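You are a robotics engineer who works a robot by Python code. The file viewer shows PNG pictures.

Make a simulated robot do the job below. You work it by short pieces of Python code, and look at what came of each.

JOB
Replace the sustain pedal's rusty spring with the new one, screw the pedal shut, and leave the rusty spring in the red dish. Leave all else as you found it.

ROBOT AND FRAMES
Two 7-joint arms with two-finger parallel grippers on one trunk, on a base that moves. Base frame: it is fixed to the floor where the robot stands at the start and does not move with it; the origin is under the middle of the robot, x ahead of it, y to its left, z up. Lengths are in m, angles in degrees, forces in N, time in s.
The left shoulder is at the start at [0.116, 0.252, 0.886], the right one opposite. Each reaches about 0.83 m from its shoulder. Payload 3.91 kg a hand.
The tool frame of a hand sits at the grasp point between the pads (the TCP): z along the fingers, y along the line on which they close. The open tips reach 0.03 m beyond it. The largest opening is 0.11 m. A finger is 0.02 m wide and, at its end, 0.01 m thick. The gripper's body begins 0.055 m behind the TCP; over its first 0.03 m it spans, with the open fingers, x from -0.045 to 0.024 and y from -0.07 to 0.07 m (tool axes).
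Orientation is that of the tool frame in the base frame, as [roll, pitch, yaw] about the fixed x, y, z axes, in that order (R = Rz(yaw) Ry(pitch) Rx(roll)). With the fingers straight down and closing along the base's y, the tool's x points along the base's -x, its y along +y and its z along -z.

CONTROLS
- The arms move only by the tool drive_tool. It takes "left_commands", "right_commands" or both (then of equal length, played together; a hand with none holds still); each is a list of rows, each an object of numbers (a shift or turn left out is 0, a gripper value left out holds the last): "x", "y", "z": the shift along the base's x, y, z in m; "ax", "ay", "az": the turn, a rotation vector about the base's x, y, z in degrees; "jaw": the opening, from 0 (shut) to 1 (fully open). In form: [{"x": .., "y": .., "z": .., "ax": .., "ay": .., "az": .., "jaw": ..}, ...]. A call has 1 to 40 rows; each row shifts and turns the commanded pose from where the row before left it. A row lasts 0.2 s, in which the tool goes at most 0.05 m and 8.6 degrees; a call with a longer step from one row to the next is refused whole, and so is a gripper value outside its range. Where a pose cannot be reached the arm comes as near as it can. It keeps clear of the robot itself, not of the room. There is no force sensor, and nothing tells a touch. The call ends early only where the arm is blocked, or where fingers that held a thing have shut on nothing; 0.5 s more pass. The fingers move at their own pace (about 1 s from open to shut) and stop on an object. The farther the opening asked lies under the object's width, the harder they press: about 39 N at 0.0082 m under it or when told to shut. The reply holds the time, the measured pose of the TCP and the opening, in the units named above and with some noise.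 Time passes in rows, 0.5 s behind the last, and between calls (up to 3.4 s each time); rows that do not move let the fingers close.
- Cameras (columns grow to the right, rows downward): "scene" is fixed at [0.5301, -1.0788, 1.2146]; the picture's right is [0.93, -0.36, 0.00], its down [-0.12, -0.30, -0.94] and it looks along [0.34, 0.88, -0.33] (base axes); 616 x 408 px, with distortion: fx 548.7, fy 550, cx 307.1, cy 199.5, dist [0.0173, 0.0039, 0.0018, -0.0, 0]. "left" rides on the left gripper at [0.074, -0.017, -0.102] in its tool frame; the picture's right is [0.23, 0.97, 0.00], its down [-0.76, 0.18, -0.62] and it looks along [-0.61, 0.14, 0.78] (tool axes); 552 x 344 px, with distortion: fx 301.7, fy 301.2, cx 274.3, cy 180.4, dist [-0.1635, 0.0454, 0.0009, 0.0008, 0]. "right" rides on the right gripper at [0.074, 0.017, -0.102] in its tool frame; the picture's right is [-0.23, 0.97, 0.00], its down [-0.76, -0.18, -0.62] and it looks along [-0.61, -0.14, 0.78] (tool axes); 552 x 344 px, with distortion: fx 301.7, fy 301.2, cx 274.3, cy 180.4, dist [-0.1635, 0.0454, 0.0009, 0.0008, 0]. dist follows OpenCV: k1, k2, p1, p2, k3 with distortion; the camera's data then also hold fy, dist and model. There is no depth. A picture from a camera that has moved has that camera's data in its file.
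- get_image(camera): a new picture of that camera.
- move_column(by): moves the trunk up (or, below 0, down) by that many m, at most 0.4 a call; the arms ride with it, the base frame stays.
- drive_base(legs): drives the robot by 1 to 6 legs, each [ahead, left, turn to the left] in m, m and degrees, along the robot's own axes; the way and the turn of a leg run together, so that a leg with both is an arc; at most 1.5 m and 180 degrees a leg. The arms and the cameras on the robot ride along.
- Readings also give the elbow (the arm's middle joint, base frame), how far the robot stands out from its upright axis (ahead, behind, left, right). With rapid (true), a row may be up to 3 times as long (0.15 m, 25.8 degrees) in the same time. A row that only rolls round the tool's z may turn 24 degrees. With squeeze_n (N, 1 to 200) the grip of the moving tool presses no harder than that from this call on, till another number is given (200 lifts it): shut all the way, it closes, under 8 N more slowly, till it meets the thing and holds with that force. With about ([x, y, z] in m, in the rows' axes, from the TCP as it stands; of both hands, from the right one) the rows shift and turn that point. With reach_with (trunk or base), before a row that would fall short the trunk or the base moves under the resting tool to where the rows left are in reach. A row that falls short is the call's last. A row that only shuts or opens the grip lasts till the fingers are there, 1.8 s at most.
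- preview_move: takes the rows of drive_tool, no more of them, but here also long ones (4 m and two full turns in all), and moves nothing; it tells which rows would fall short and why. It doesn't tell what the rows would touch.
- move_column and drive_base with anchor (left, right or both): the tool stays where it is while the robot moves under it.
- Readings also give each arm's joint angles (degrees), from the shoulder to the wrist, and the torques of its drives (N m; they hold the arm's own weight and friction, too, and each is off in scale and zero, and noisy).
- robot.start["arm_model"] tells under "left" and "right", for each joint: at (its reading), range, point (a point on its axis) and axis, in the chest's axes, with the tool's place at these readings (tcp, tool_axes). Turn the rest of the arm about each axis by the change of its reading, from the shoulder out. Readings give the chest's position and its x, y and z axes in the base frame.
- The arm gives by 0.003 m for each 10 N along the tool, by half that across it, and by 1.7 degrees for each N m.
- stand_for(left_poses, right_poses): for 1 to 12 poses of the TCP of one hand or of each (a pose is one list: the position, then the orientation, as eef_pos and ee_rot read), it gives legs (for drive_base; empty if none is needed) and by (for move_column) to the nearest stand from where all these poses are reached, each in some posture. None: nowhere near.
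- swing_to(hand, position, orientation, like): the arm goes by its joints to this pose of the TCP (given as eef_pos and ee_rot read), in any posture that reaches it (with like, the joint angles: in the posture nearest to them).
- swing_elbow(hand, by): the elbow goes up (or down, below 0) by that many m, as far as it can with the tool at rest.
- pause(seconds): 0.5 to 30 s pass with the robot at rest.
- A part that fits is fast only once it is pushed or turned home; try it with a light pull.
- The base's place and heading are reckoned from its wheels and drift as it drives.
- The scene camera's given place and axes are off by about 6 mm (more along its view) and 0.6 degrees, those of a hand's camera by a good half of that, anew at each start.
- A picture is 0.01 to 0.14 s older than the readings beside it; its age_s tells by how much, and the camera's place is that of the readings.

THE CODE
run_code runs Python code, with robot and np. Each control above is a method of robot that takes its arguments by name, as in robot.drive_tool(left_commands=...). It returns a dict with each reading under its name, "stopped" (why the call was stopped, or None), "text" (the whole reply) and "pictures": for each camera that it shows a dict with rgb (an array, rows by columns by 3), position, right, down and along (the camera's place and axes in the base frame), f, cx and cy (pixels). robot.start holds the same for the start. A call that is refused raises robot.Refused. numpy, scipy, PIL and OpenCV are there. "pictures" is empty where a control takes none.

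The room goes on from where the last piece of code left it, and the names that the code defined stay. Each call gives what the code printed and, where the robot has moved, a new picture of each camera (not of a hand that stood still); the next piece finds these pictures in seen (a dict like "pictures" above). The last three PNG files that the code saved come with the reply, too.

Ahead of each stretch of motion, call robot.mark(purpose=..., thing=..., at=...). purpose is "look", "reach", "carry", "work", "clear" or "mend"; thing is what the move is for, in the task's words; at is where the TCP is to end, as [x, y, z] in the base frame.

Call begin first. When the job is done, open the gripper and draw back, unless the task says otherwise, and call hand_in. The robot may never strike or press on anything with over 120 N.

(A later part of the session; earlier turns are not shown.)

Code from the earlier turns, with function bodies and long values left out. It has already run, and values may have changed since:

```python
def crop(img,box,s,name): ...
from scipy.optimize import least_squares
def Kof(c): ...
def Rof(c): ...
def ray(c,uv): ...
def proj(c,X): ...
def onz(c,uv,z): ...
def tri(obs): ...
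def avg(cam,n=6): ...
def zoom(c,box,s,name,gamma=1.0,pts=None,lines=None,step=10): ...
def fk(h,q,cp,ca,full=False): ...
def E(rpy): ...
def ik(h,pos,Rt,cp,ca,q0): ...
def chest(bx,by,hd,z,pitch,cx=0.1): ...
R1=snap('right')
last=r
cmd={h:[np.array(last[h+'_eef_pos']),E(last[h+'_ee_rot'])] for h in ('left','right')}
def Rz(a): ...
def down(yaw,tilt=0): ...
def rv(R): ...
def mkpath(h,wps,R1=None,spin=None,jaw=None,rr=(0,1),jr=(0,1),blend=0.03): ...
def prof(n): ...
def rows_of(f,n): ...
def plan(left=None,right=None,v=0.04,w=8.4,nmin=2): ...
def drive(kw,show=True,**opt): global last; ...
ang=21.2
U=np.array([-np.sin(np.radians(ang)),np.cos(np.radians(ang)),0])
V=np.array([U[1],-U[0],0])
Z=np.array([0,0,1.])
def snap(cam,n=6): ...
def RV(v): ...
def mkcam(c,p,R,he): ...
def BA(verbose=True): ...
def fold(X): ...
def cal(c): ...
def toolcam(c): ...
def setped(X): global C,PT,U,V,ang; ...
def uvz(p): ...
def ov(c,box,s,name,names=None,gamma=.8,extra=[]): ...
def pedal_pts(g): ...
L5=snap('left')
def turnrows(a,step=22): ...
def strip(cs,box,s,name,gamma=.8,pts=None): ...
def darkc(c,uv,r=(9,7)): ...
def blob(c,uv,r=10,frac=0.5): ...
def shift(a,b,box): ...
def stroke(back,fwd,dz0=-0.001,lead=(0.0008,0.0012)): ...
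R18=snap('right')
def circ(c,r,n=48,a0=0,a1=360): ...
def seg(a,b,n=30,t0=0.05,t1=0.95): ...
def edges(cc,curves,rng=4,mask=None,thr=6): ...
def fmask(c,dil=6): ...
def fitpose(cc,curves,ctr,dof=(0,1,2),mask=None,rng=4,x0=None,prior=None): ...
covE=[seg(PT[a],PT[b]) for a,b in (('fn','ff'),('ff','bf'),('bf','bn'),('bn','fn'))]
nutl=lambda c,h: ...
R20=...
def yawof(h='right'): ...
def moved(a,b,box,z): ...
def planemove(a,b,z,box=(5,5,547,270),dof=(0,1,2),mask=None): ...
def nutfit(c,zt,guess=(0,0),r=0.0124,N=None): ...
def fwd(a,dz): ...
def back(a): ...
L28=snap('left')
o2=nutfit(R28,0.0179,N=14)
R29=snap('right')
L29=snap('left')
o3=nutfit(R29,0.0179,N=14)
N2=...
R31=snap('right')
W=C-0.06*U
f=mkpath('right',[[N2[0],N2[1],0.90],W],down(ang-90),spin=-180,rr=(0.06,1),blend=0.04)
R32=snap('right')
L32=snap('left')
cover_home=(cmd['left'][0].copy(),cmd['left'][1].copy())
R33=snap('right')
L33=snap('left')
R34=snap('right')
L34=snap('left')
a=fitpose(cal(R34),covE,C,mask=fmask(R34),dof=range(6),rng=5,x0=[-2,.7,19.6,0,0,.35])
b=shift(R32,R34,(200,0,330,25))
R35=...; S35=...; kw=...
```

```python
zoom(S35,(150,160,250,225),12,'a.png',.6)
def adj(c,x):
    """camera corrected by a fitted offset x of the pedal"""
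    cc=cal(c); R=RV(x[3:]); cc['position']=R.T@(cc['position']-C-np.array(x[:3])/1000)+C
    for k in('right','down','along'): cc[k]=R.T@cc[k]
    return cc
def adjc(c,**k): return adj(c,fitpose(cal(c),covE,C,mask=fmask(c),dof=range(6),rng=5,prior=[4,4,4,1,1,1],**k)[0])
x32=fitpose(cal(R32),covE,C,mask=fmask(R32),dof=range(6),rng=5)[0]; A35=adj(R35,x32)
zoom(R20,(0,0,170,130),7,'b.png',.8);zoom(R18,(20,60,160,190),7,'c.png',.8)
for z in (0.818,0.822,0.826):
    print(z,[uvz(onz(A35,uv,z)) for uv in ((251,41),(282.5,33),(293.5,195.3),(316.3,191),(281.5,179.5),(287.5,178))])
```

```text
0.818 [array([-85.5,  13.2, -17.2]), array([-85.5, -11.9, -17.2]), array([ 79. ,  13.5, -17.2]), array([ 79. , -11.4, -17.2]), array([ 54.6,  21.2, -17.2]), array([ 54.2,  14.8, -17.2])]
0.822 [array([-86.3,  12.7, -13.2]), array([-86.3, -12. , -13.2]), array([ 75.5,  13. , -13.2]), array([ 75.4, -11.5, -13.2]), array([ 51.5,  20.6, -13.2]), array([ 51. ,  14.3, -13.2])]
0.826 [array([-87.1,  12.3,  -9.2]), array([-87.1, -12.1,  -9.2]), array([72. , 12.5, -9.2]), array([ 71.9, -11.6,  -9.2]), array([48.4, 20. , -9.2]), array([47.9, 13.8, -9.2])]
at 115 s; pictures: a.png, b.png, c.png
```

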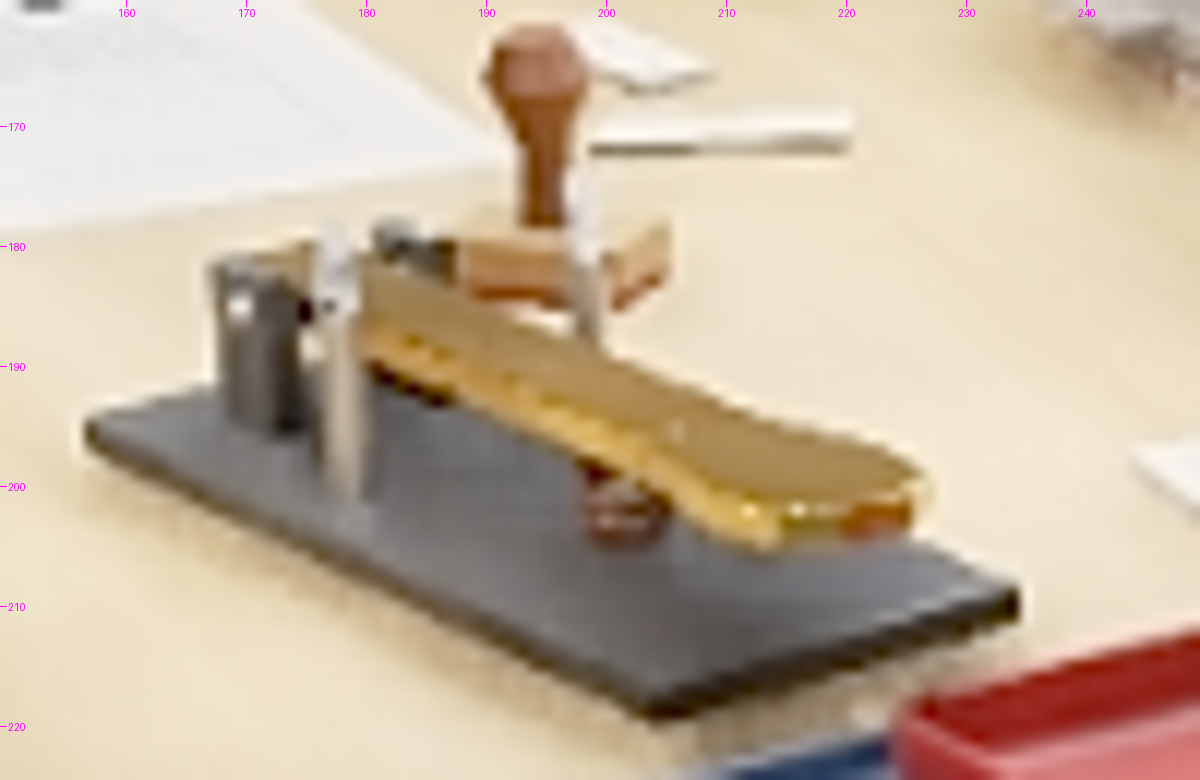

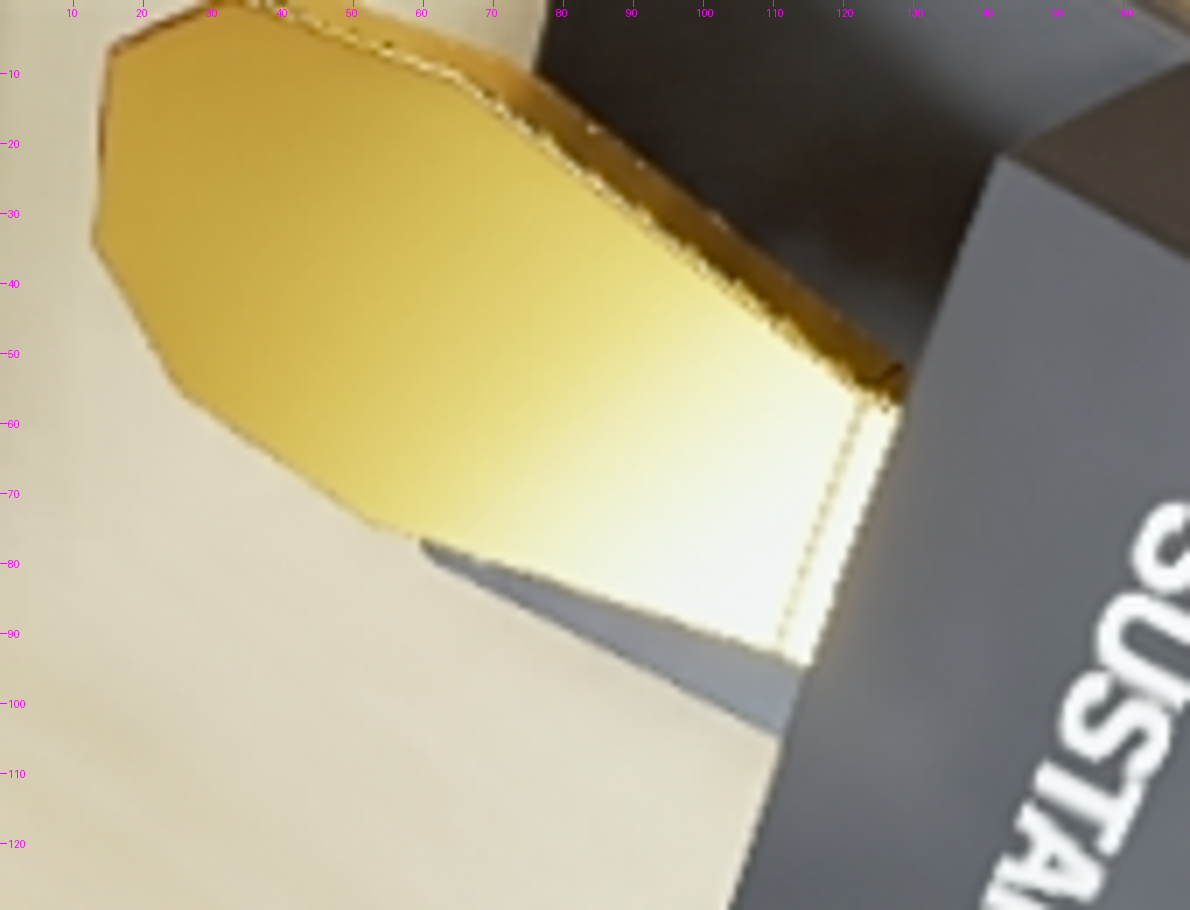

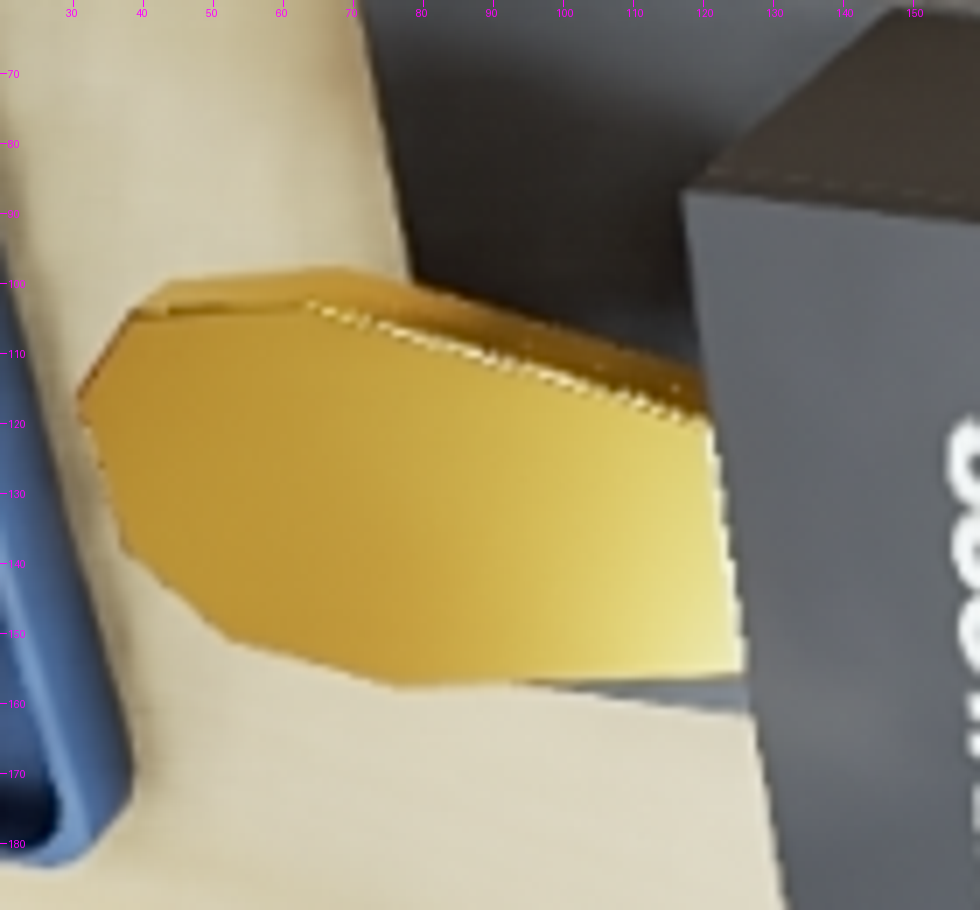

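```python
A20,A18=adjc(R20),adjc(R18)
for a,b in (((111,92.8),(251,41)),((122.5,55.5),(282.5,33))):
    p,e=tri([(A20,a),(A35,b)]);print('seam',uvz(p),e)
for a,b in (((12.5,34),(37,137.5)),((15.5,6.5),(30.5,116.5)),((25,55.5),(52.5,151)),((52.5,74.5),(76,158))):
    p,e=tri([(A20,a),(A18,b)]);print('toe',uvz(p),e)
# scene camera registered on the pedal
so={'n1':(176.5,177.7),'n2':(197.5,173.2),'bn':(155.3,177.5),'bf':(183.5,171.2),'fn':(190.5,193),'ff':(219.5,185.5),'Bfn':(203.5,217),'Bff':(233.5,208.5),'Bbn0':(156.5,197)}
def sc(x):
    d=dict(S35); d['position']=S35['position']+x[:3]/1000; d['right'],d['down'],d['along']=RV(x[3:])@Rof(S35); return d
s=least_squares(lambda x:np.r_[(proj(sc(x),[PT[k] for k in so])-list(so.values())).ravel()/.4,x/[10,10,10,.7,.7,.7]],np.zeros(6));SC=sc(s.x);print(s.x,s.fun.round(1))
def onv(c,uv,v):
    o,d=ray(c,uv); return o+d*((C+v/1000*V-o)@V)/(d@V)
for n,uv,v in (('top',(180,186.5),-12),('top',(200,194.7),-12),('bot',(187,192.5),-12),('bot',(198,197.7),-12),('axle',(169.5,185),-20),('dark',(186,193),-6),('spring bot',(201.8,204),0)): print(n,uvz(onv(SC,uv,v)))
```

```text
seam [-86.   12.9 -14.9] [array([0.1, 0.1]), array([ 0.1, -0.1])]
seam [-86.4 -12.2 -14. ] [array([0.2, 0.6]), array([ 0.2, -0.4])]
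toe [-145.8    7.2  -13.6] [array([-0. , -0.3]), array([0.1, 0.2])]
toe [-145.2   -8.4  -13.1] [array([0. , 0.2]), array([-0.1, -0.2])]
toe [-138.8   17.2  -15. ] [array([0. , 0.2]), array([-0.1, -0.1])]
toe [-119.2   16.8  -10.2] [array([-0. , -0.1]), array([0. , 0.1])]
[ -0.4795 -15.0245   5.3511  -0.2462   0.572   -0.3642] [ 0.4  0.8 -0.9  0.6 -0.2 -0.3  0.1  0.2 -0.4 -1.2  0.7 -0.5 -0.4  0.8
  1.2  0.3 -0.5 -0.6 -0.  -1.5  0.5 -0.4  0.8 -0.5]
top [ 17.  -12.  -13.7]
top [-74.2 -12.  -12.8]
bot [-14.7 -12.  -21.5]
bot [-64.1 -12.  -22.6]
axle [ 54.5 -20.  -16.6]
dark [  1.2  -6.  -27.9]
spring bot [-58.7   0.  -42.4]
at 115 s; pictures: none, as the robot has not moved
```

```python
GV=C-0.036*U+0.0005*V+0.0098*Z+[-0.0013,0,0]
robot.mark(purpose='reach',thing='pedal lever',at=GV.tolist())
drive(plan(None,mkpath('right',[GV+0.05*Z,GV+0.014*Z],down(ang-90+0.4),jaw=0.33),v=0.025))
R36=snap('right')
def W_(u,v,z): return C+(u*U+v*V+z*Z)/1000
levE=[seg(W_(-84,12.7,-14),W_(76,13,-14),50),seg(W_(-84,-12,-14),W_(76,-11.5,-14),50),seg(W_(-86,12.9,-14),W_(-122,21,-14),20),seg(W_(-86,-12.2,-14),W_(-122,-21,-14),20),seg(W_(76.3,13,-14),W_(76.3,-11.5,-14),10),seg(W_(-86.2,12.9,-14),W_(-86.2,-12.2,-14),10)]
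baseE=[seg(W_(-131,41.2,-44.5),W_(89,41.2,-44.5),50),seg(W_(-131,-41.2,-44.5),W_(89,-41.2,-44.5),50),seg(W_(89,41.2,-44.5),W_(89,-41.2,-44.5),20),seg(W_(-131,41.2,-44.5),W_(-131,-41.2,-44.5),20)]
studs=[circ(W_(0,s*28,z),0.003) for s in (-1,1) for z in (-44.5,12.5)]
zoom(R36,(140,0,420,260),4.5,'a.png',.7,lines=[proj(cal(R36),e) for e in levE+baseE+studs])
zoom(R36,(140,0,420,260),4.5,'b.png',.7)
```

```text
right t 117.0 cmd [0.7226 0.1615 0.859 ] read [0.7254, 0.1625, 0.8593] [180.0, -0.2, -68.8] w 0.0366 
   q [135.0, 5.1, -95.8, 81.8, -79.7, 86.8, 149.7] tq [16.98, -0.58, 8.14, -1.6, 0.04, -0.09, -0.07] cam in cmd [ 0.0752  0.0128 -0.1035]
at 117 s; pictures: scene, right, a.png, b.png
```

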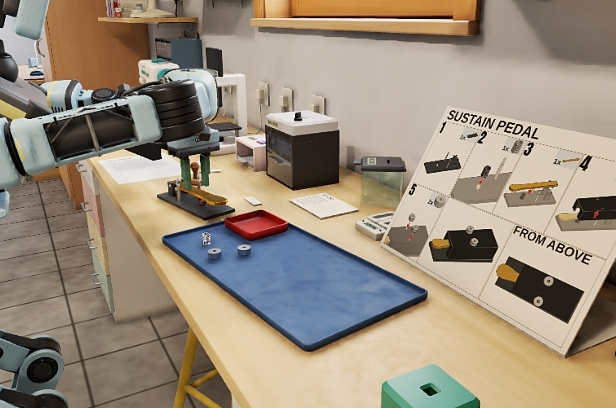

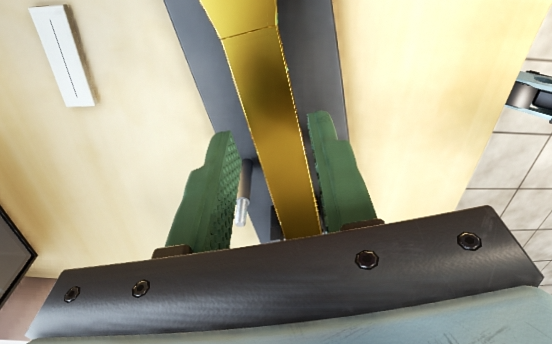

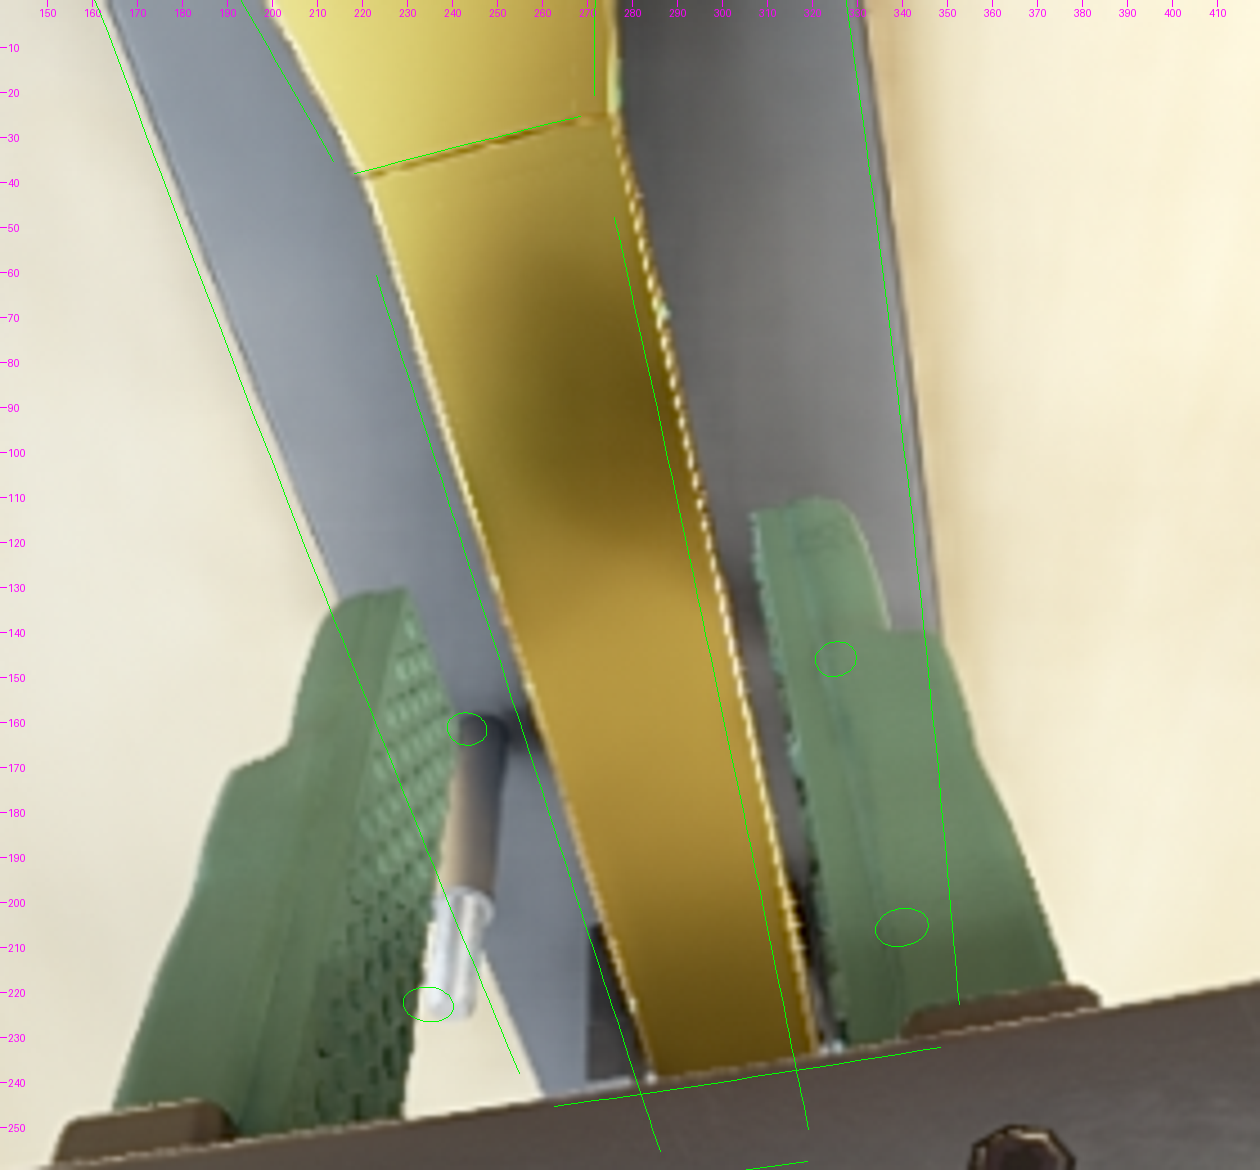

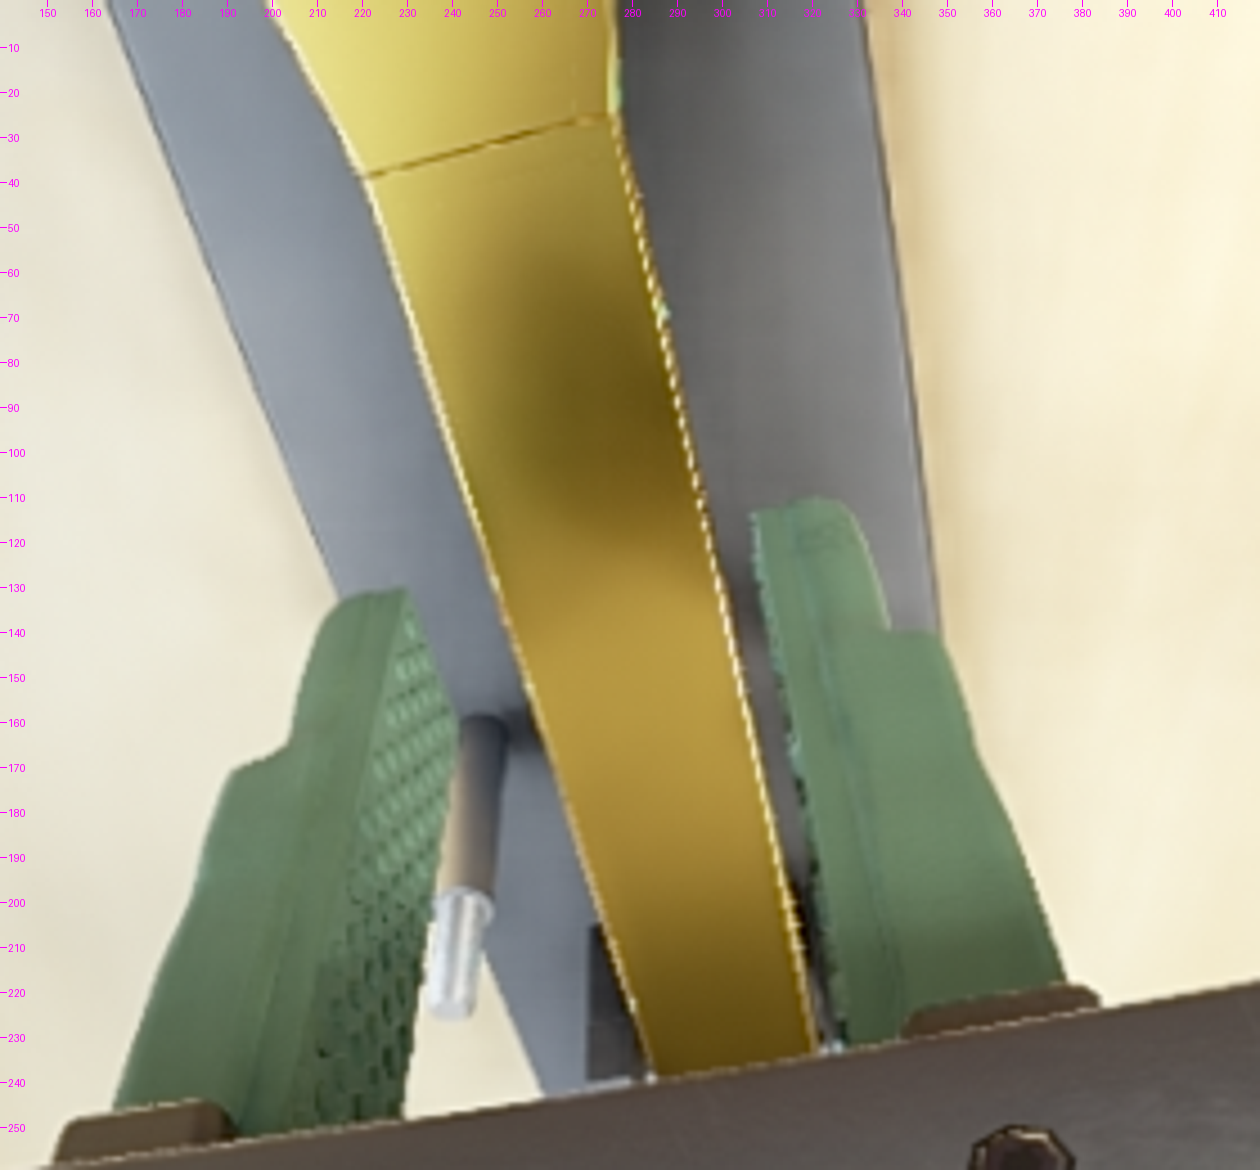

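```python
def lines_in_tool(c,zt,ys,xr=(-0.06,0.045),rng=6,n=60,dil=4):
    tc=toolcam(c); out=[]
    for y in ys:
        P,q,nn=edges(tc,[seg([xr[0],y,zt],[xr[1],y,zt],n,0,1)],rng,fmask(c,dil))
        W=np.array([onz(tc,uv,zt) for uv in q])*1000
        s=least_squares(lambda a:a[0]+a[1]*W[:,0]-W[:,1],[np.median(W[:,1]),0],loss='cauchy',f_scale=.15)
        out.append([s.x[0],np.degrees(s.x[1]),len(W)])
    return np.array(out).round(2)
o=lines_in_tool(R36,0.0375,(-0.0112,0.0132)); print(o, onz(toolcam(R36),(247,31.5),0.0375))
print(lines_in_tool(R36,0.068,(-0.040,0.0425),rng=4))
yo=o[:,0].mean()/1000; da=-o[:,1].mean(); print(yo,da)
if abs(yo)<0.002 and abs(da)<1:
    GV=cmd['right'][0]-0.014*Z+cmd['right'][1]@[0,yo*0.8,0]
    drive(plan(None,mkpath('right',[GV],spin=da),v=0.007))
    R37=snap('right'); print(lines_in_tool(R37,0.0235,(-0.0122,0.0122)),lines_in_tool(R37,0.054,(-0.0412,0.0412),rng=4))
    drive({'right_commands':[{'jaw':0.0}]},squeeze_n=45)
    R38=snap('right'); print(lines_in_tool(R38,0.0235,(-0.0122,0.0122)),lines_in_tool(R38,0.054,(-0.0412,0.0412),rng=4))
    strip([R37,R38],(140,0,380,260),3,'a.png',.7)
```

```text
[[-11.58   0.21  60.  ]
 [ 14.15  -0.39  60.  ]] [0.0504 0.001  0.0375]
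[[-40.25  -0.22  30.  ]
 [ 42.84  -0.16  44.  ]]
0.0012850000000000001 0.09000000000000001
right t 118.1 cmd [0.7216 0.1611 0.845 ] read [0.7236, 0.1619, 0.8456] [180.0, -0.2, -68.8] w 0.0366 
   q [133.8, 5.3, -96.6, 82.5, -80.8, 85.6, 150.1] tq [17.3, 0.2, 7.75, -1.7, 0.04, -0.06, -0.19] cam in cmd [ 0.0746  0.0142 -0.1007]
[[-12.85   0.18  60.  ]
 [ 12.51  -1.01  60.  ]] [[-41.66  -0.14  29.  ]
 [ 41.67  -0.12  39.  ]]
right t 118.7 cmd [0.7216 0.1611 0.845 ] read [0.7237, 0.1619, 0.8456] [180.0, -0.2, -68.8] w 0.0253 
   q [133.8, 5.3, -96.6, 82.4, -80.8, 85.6, 150.1] tq [17.63, -0.25, 7.92, -2.54, 0.06, 0.04, -0.08] cam in cmd [ 0.0746  0.0141 -0.1008]
[[-12.87   0.13  46.  ]
 [ 11.96  -0.07  19.  ]] [[-41.57  -0.18  34.  ]
 [ 41.73  -0.17  60.  ]]
at 119 s; pictures: scene, right, a.png
```

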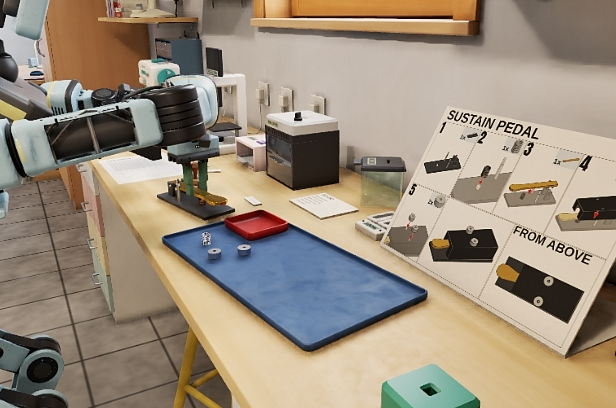

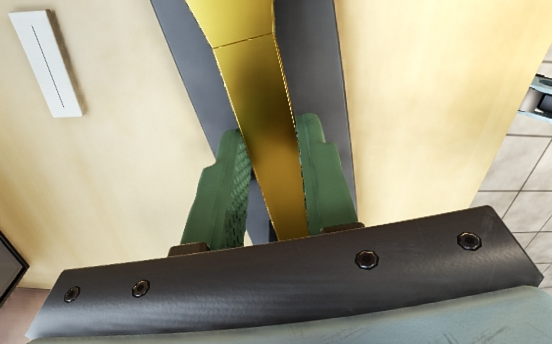

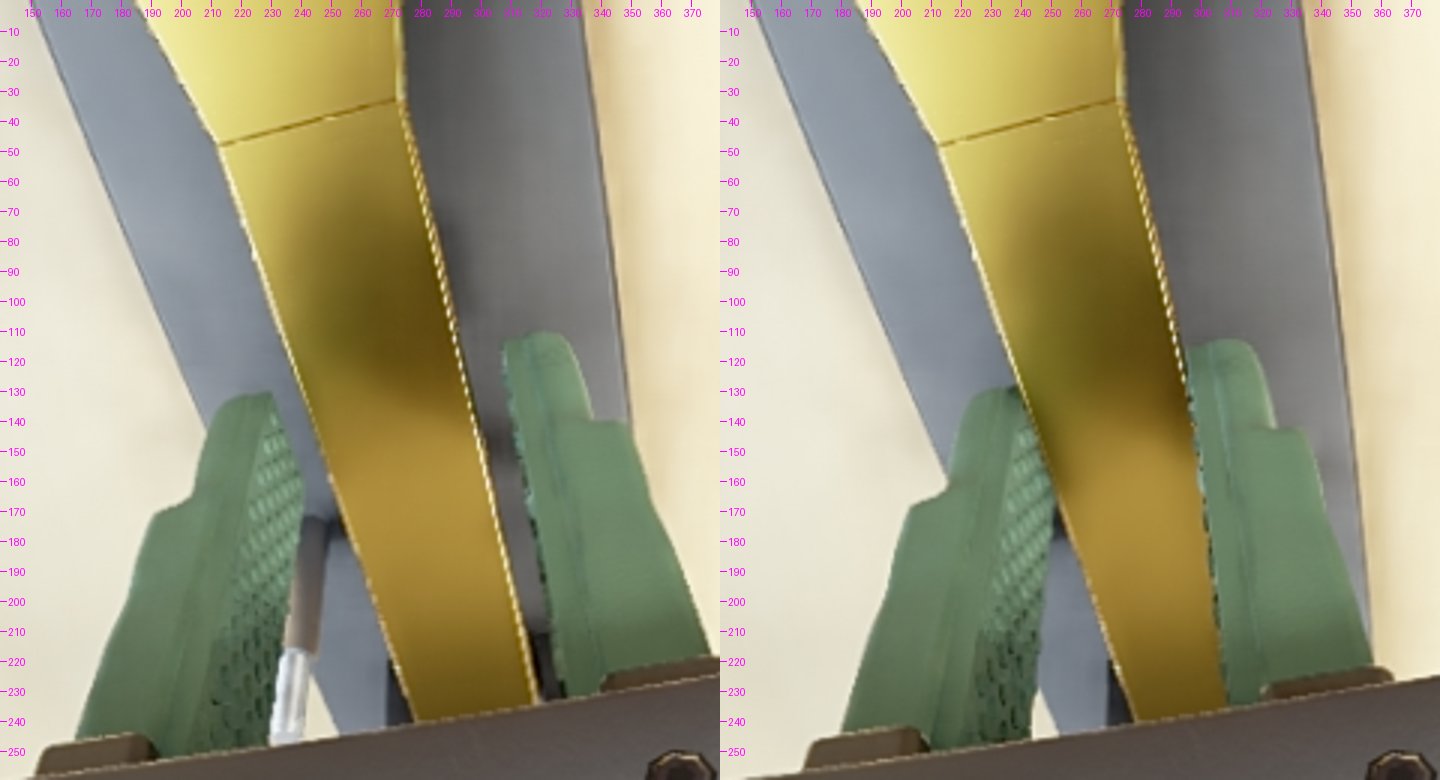

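```python
lever_home=(cmd['right'][0].copy(),cmd['right'][1].copy())
LV=np.array([0.80,-0.275,0.817])
robot.mark(purpose='carry',thing='pedal lever',at=LV.tolist())
drive({'right_commands':[{'z':0.001},{'z':0.0015},{'z':0.0015}]})
R39=snap('right');S39=snap('scene')
LB=(195,15,285,65)
s1=shift(R38,R39,LB);print(s1,lines_in_tool(R39,0.0235,(-0.0122,0.0122)),lines_in_tool(R39,0.058,(-0.0412,0.0412),rng=4))
R40,S40=R39,S39
if np.abs(s1).max()<0.6 and not last['stopped']:
    drive({'right_commands':[{'z':0.002},{'z':0.003},{'z':0.003},{'z':0.002}]})
    R40=snap('right');S40=snap('scene')
    print(shift(R38,R40,LB),lines_in_tool(R40,0.0235,(-0.0122,0.0122)),lines_in_tool(R40,0.068,(-0.0412,0.0412),rng=4))
strip([R39,R40],(140,0,380,260),3,'a.png',.7);strip([S39,S40],(150,160,250,225),7,'b.png',.6)
```

```text
right t 119.6 cmd [0.7216 0.1611 0.849 ] read [0.7244, 0.163, 0.848] [180.0, -0.2, -68.7] w 0.0253 
   q [134.0, 5.3, -96.4, 82.4, -80.6, 85.9, 150.0] tq [18.54, 0.98, 8.63, -2.31, 0.06, 0.1, -0.14] cam in cmd [ 0.0746  0.0138 -0.1002]
[ 0.03 -0.01] [[-12.88   0.16  46.  ]
 [ 12.02  -0.21  19.  ]] [[-42.1   -0.06  34.  ]
 [ 41.86  -0.15  60.  ]]
right t 120.8 cmd [0.7216 0.1611 0.859 ] read [0.7237, 0.1621, 0.8585] [180.0, -0.2, -68.8] w 0.0253 
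   q [134.9, 5.3, -95.7, 82.2, -79.9, 86.8, 150.0] tq [19.42, 0.11, 8.88, -1.91, 0.12, 0.14, -0.14] cam in cmd [ 0.074   0.0144 -0.1001]
[-0.04 -0.09] [[-12.86   0.14  46.  ]
 [ 12.01  -0.19  19.  ]] [[-42.29  -0.22  34.  ]
 [ 41.54  -0.19  60.  ]]
at 121 s; pictures: scene, right, a.png, b.png
```

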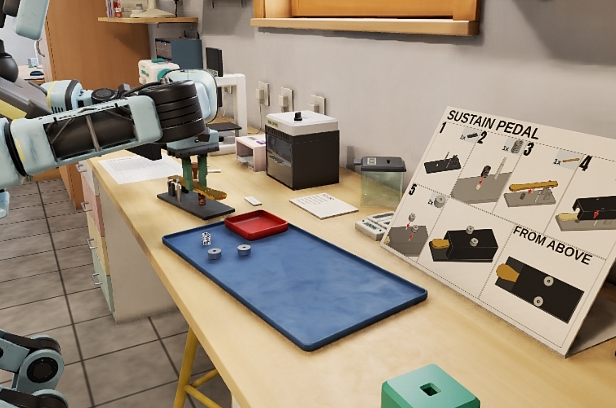

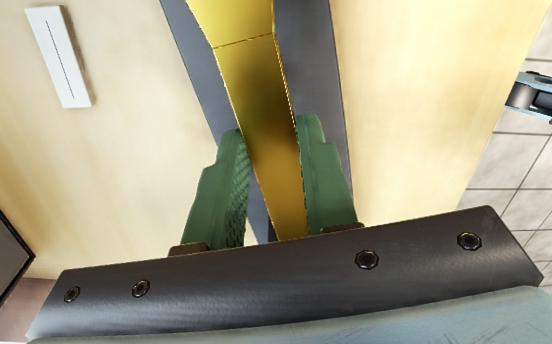

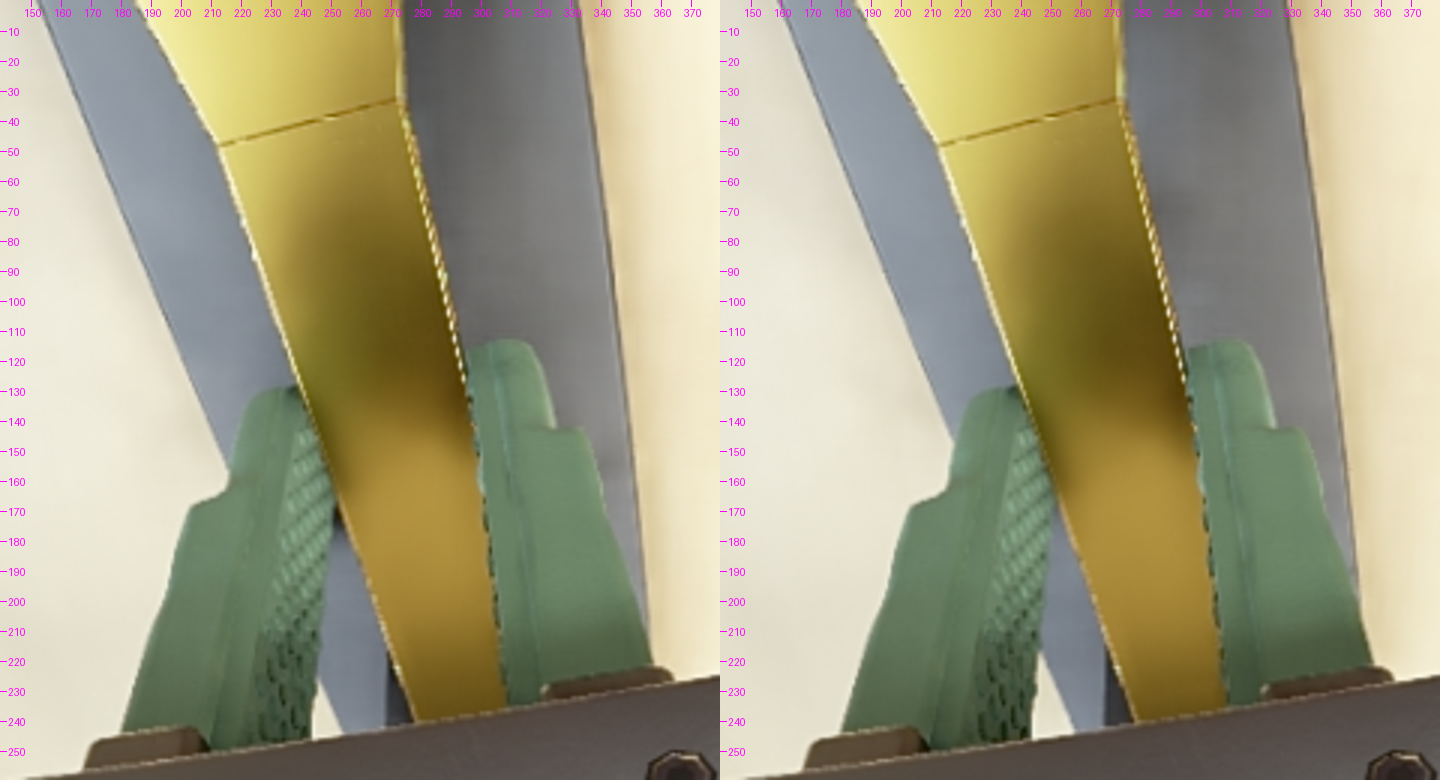

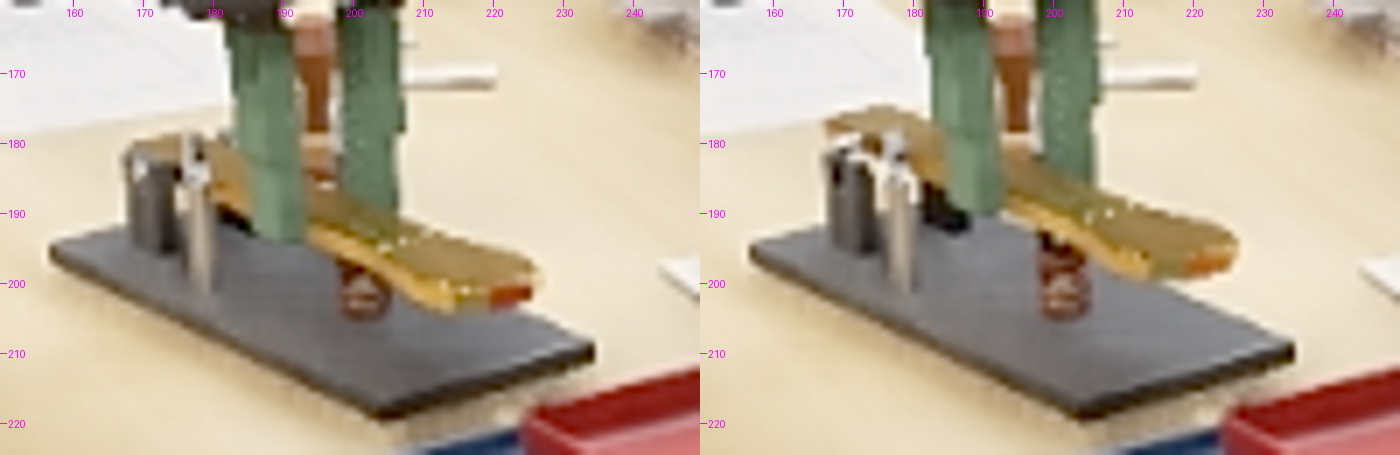

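```python
LV=np.array([0.857,-0.245,0.8165]);p0=cmd['right'][0].copy()
robot.mark(purpose='carry',thing='pedal lever',at=LV.tolist())
kw=plan(None,mkpath('right',[[p0[0],p0[1],0.91],[LV[0],LV[1],0.885],LV+0.014*Z],blend=0.025),v=0.035); print(robot.preview_move(**kw)['text'])
drive(kw)
R41=snap('right');S41=snap('scene');print(shift(R38,R41,LB))
zoom(S41,(240,220,380,310),9,'a.png',.7)
```

```text
every row is in reach
right t 124.7 cmd [ 0.857  -0.245   0.8305] read [0.8594, -0.244, 0.8277] [180.0, -0.2, -68.8] w 0.0253 
   q [131.9, 48.6, -99.4, 74.2, -84.7, 87.1, 99.0] tq [18.02, -2.08, 8.37, -1.35, 0.13, 0.0, -0.07] cam in cmd [ 0.0743  0.0134 -0.0995]
[0.32 0.5 ]
at 125 s; pictures: scene, right, a.png
```

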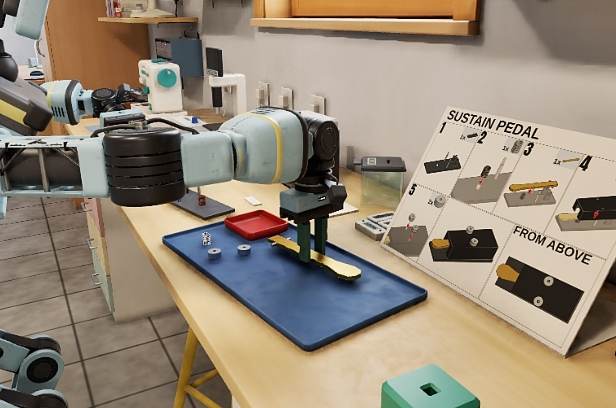

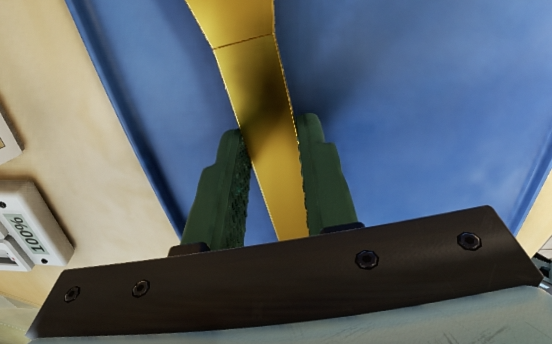

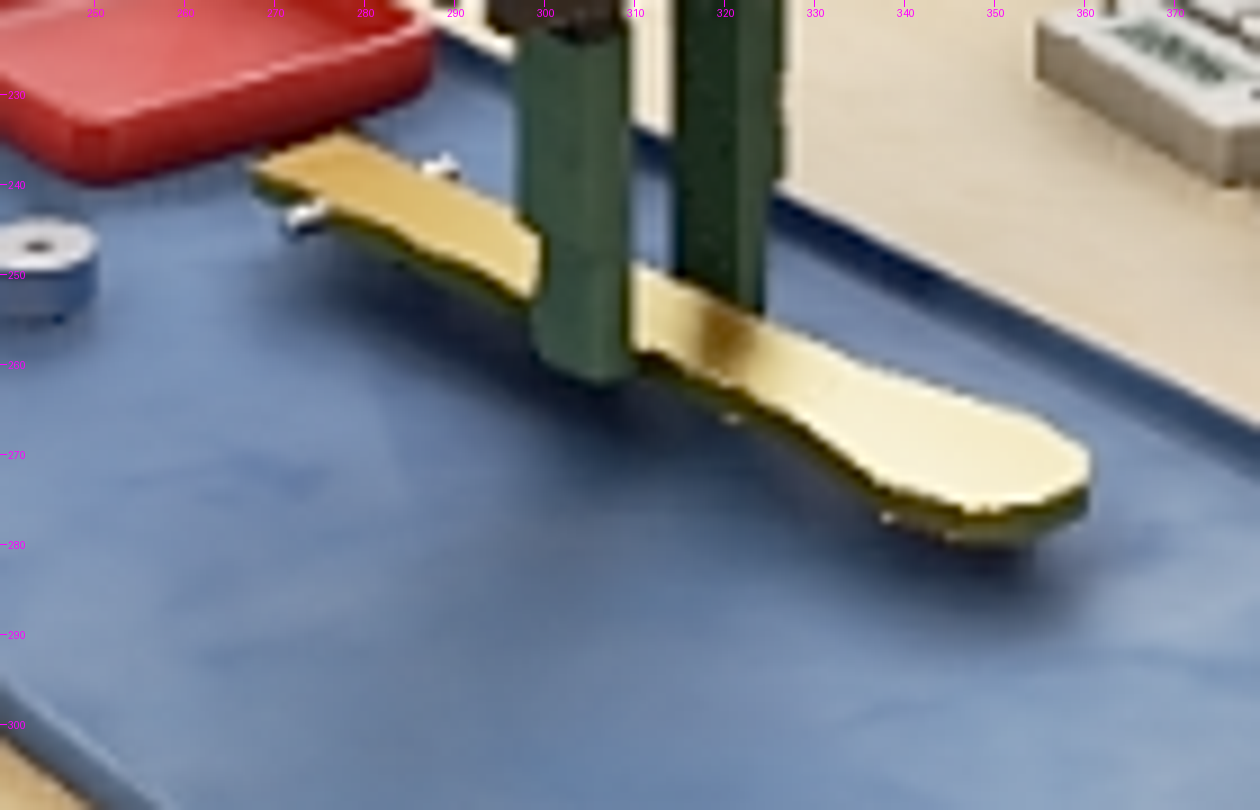

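```python
t0=np.array(last['right_joint torques'])
for rows in ([-0.003,-0.003,-0.002],[-0.002,-0.001],[-0.0015],[-0.0015]):
    drive({'right_commands':[{'z':d} for d in rows]})
    dt=np.array(last['right_joint torques'])-t0; print(dt[0]+dt[2])
    if dt[0]+dt[2]<-1.8: break
R42=snap('right');S42=snap('scene');print(shift(R41,R42,LB))
zoom(S42,(240,220,380,310),9,'a.png',.7)
```

```text
right t 125.8 cmd [ 0.857  -0.245   0.8225] read [0.8599, -0.2442, 0.8228] [180.0, -0.2, -68.8] w 0.0253 
   q [131.2, 48.7, -99.5, 74.5, -85.0, 86.4, 99.1] tq [18.21, -2.33, 7.65, -1.3, -0.03, -0.08, -0.07] cam in cmd [ 0.0737  0.0152 -0.1012]
-0.5299999999999976
right t 126.4 cmd [ 0.857  -0.245   0.8195] read [0.8597, -0.2436, 0.8175] [180.0, -0.2, -68.8] w 0.0253 
   q [130.9, 48.7, -99.5, 74.5, -85.1, 86.1, 99.1] tq [17.97, -2.18, 8.43, -1.59, -0.02, -0.04, -0.16] cam in cmd [ 0.0742  0.014  -0.1011]
0.009999999999999787
right t 126.9 cmd [ 0.857 -0.245  0.818] read [0.8586, -0.2435, 0.8182] [180.0, -0.2, -68.8] w 0.0253 
   q [130.8, 48.7, -99.6, 74.4, -85.2, 86.0, 99.1] tq [17.54, -2.03, 8.43, -1.82, 0.02, -0.13, -0.12] cam in cmd [ 0.0746  0.0148 -0.1011]
-0.41999999999999993
right t 127.5 cmd [ 0.857  -0.245   0.8165] read [0.8578, -0.244, 0.8169] [180.0, -0.2, -68.7] w 0.0253 
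   q [130.7, 48.8, -99.6, 74.6, -85.3, 85.8, 99.1] tq [17.98, -1.37, 8.65, -1.69, 0.04, -0.08, -0.23] cam in cmd [ 0.0745  0.0165 -0.1015]
0.240000000000002
[ 0.09 -0.08]
at 128 s; pictures: scene, right, a.png
```

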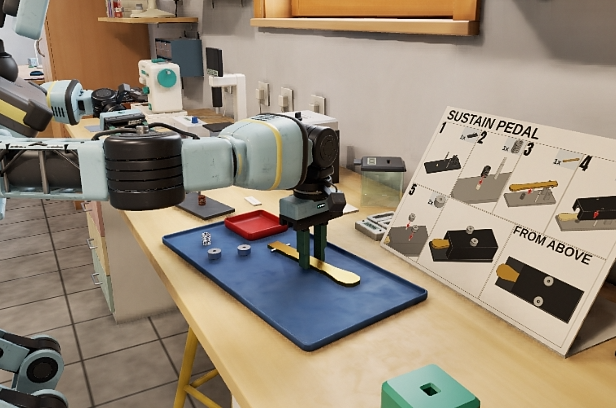

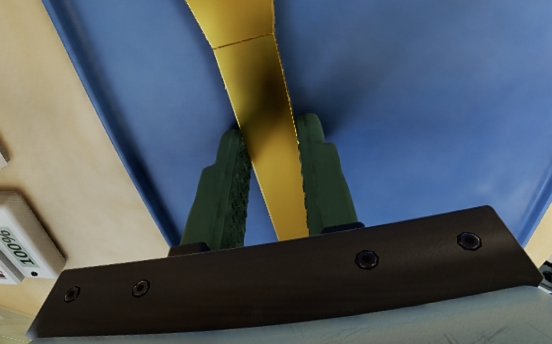

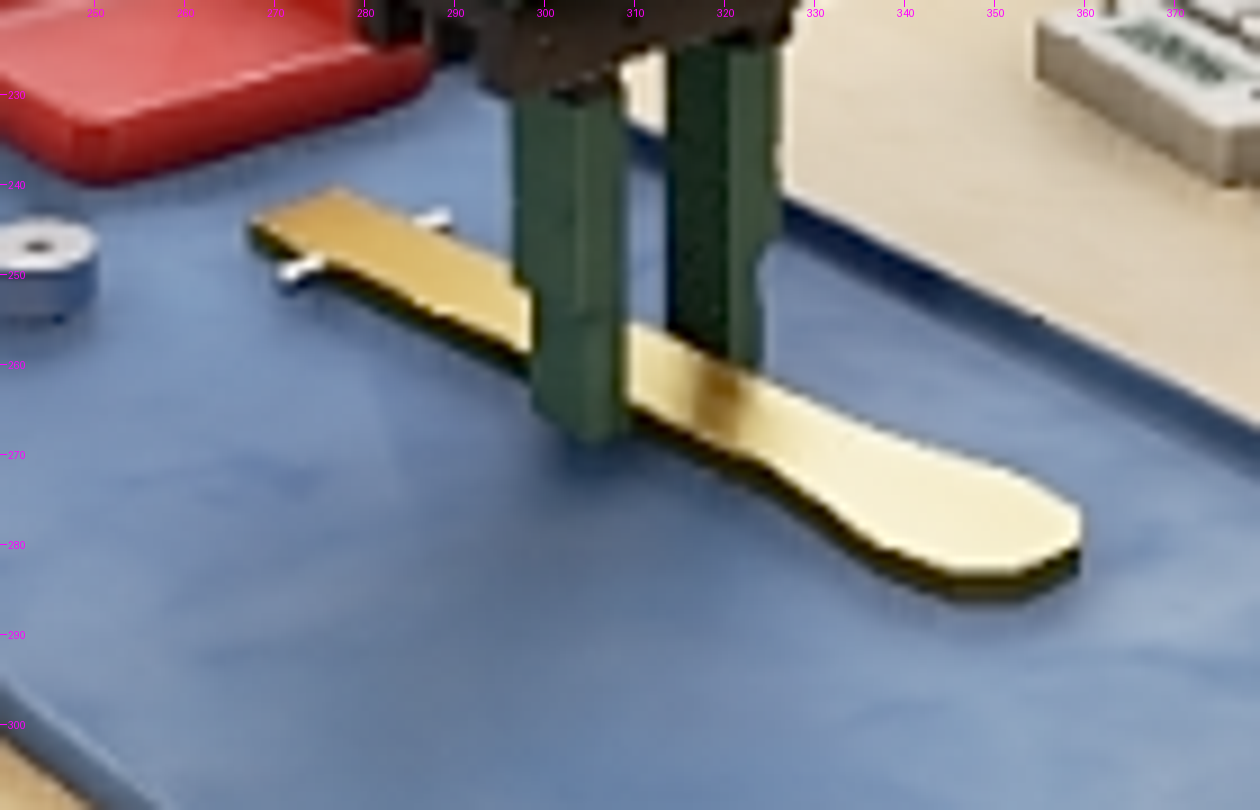

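```python
for rows in ([-0.0015],[-0.001]):
    drive({'right_commands':[{'z':d} for d in rows]})
    dt=np.array(last['right_joint torques'])-t0; print(dt[0]+dt[2])
    if dt[0]+dt[2]<-1.5: break
R43=snap('right');print(shift(R42,R43,LB),planemove(R42,R43,0.788,box=(5,5,170,270)))
if dt[0]+dt[2]<-1.5:
    robot.mark(purpose='clear',thing='pedal lever',at=(LV+0.03*Z).tolist())
    drive({'right_commands':[{'jaw':0.33}]}); LV=cmd['right'][0].copy()
    R44=snap('right');print(shift(R43,R44,LB))
    strip([R43,R44],(140,0,380,260),3,'a.png',.7)
```

```text
right t 127.9 cmd [ 0.857 -0.245  0.815] read [0.8575, -0.2458, 0.8158] [180.0, -0.2, -68.8] w 0.0253 
   q [130.6, 48.8, -99.6, 74.6, -85.3, 85.7, 99.1] tq [16.55, -1.81, 8.35, -1.53, 0.19, -0.18, -0.21] cam in cmd [ 0.0742  0.0153 -0.102 ]
-1.4899999999999984
right t 128.3 cmd [ 0.857 -0.245  0.814] read [0.8575, -0.2458, 0.8158] [180.0, -0.2, -68.8] w 0.0253 
   q [130.6, 48.8, -99.6, 74.6, -85.3, 85.7, 99.1] tq [15.6, -2.02, 7.48, -1.75, 0.08, -0.19, -0.24] cam in cmd [ 0.0741  0.0153 -0.103 ]
-3.3099999999999987
[-0.02 -0.03] [-0.08 -0.22  1.91]
right t 128.9 cmd [ 0.857 -0.245  0.814] read [0.8586, -0.2456, 0.8145] [180.0, -0.2, -68.8] w 0.0361 
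   q [130.5, 48.8, -99.6, 74.6, -85.3, 85.6, 99.1] tq [16.1, -1.67, 7.66, -0.74, 0.02, -0.3, -0.16] cam in cmd [ 0.0745  0.0153 -0.1026]
[-0.72  0.36]
at 129 s; pictures: scene, right, a.png
```

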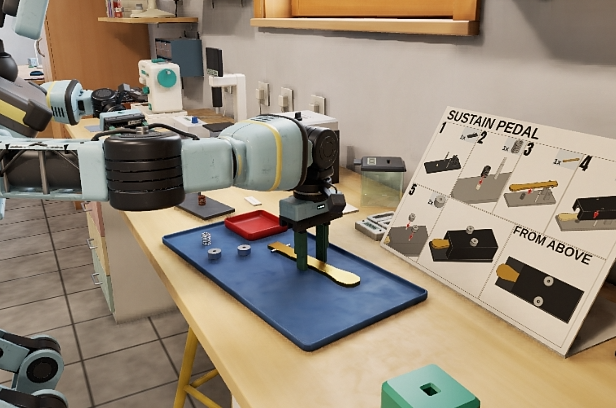

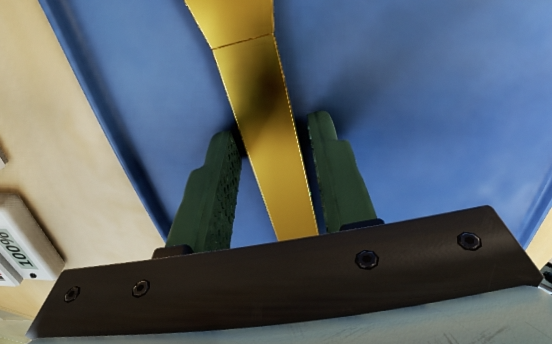

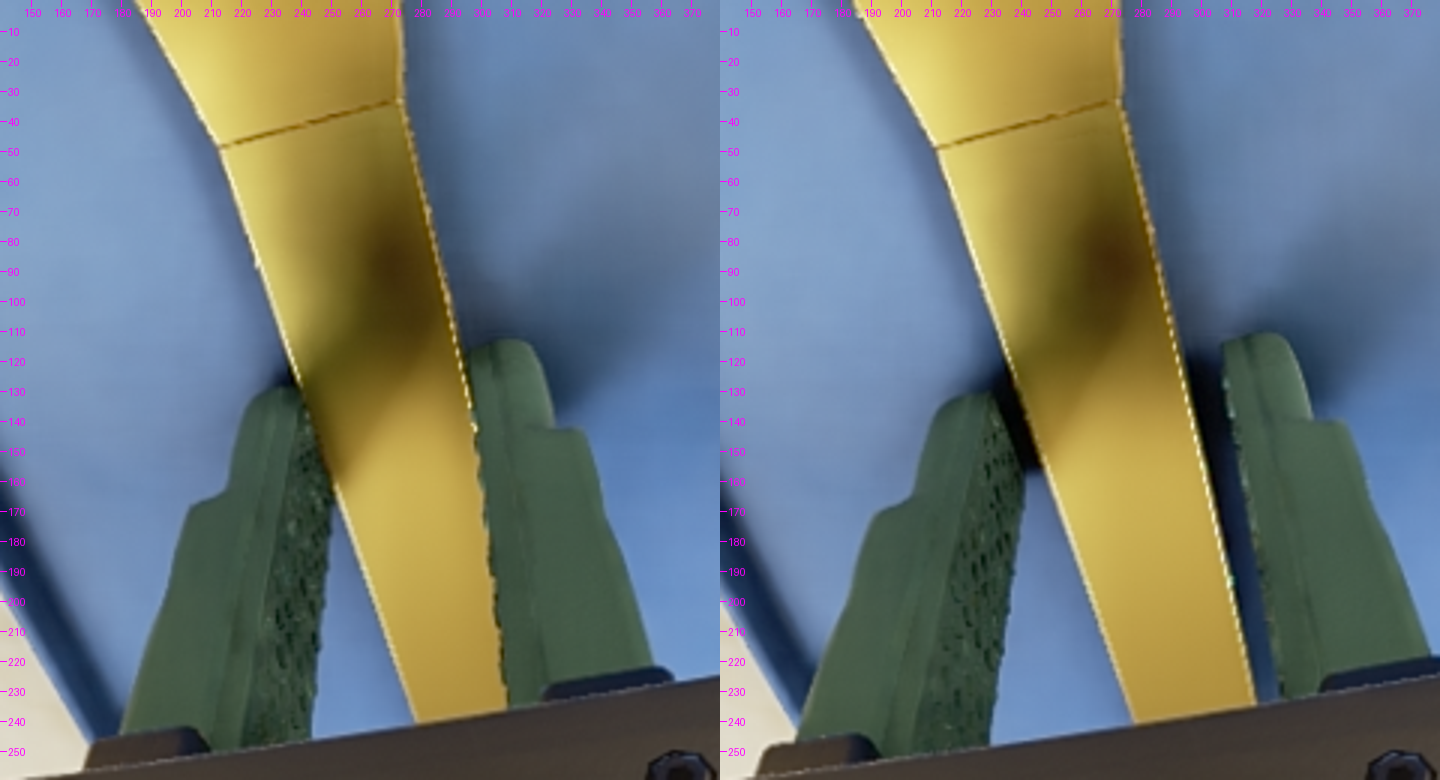

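```python
SP=W_(-59,0,0)+[-0.002,-0.0008,0]; SP[2]=0.856
robot.mark(purpose='reach',thing='rusty spring',at=[SP[0],SP[1],0.829])
kw=plan(None,mkpath('right',[[LV[0],LV[1],0.875],[SP[0],SP[1],0.89],SP],jaw=0.27,jr=(.2,.8),blend=0.03),v=0.04); print(robot.preview_move(**kw)['text'])
drive(kw)
R45=snap('right');S45=snap('scene')
print(lines_in_tool(R45,0.065,(-0.0412,0.0412),rng=5))
zoom(R45,(220,70,330,170),11,'a.png',.7,lines=[proj(toolcam(R45),circ([0,0,z],0.008)) for z in (0.043,0.065)]);zoom(R45,(220,70,330,170),11,'b.png',.7)
```

```text
every row is in reach
right t 132.3 cmd [0.7297 0.1391 0.856 ] read [0.7297, 0.1406, 0.8558] [179.6, -0.2, -68.8] w 0.0305 
   q [134.2, 8.6, -95.5, 84.3, -80.6, 87.3, 148.8] tq [17.56, 0.82, 7.65, -1.62, 0.04, -0.03, -0.11] cam in cmd [ 0.0718  0.0138 -0.1029]
[[-43.73   0.02  32.  ]
 [ 39.42  -0.21  50.  ]]
at 132 s; pictures: scene, right, a.png, b.png
```

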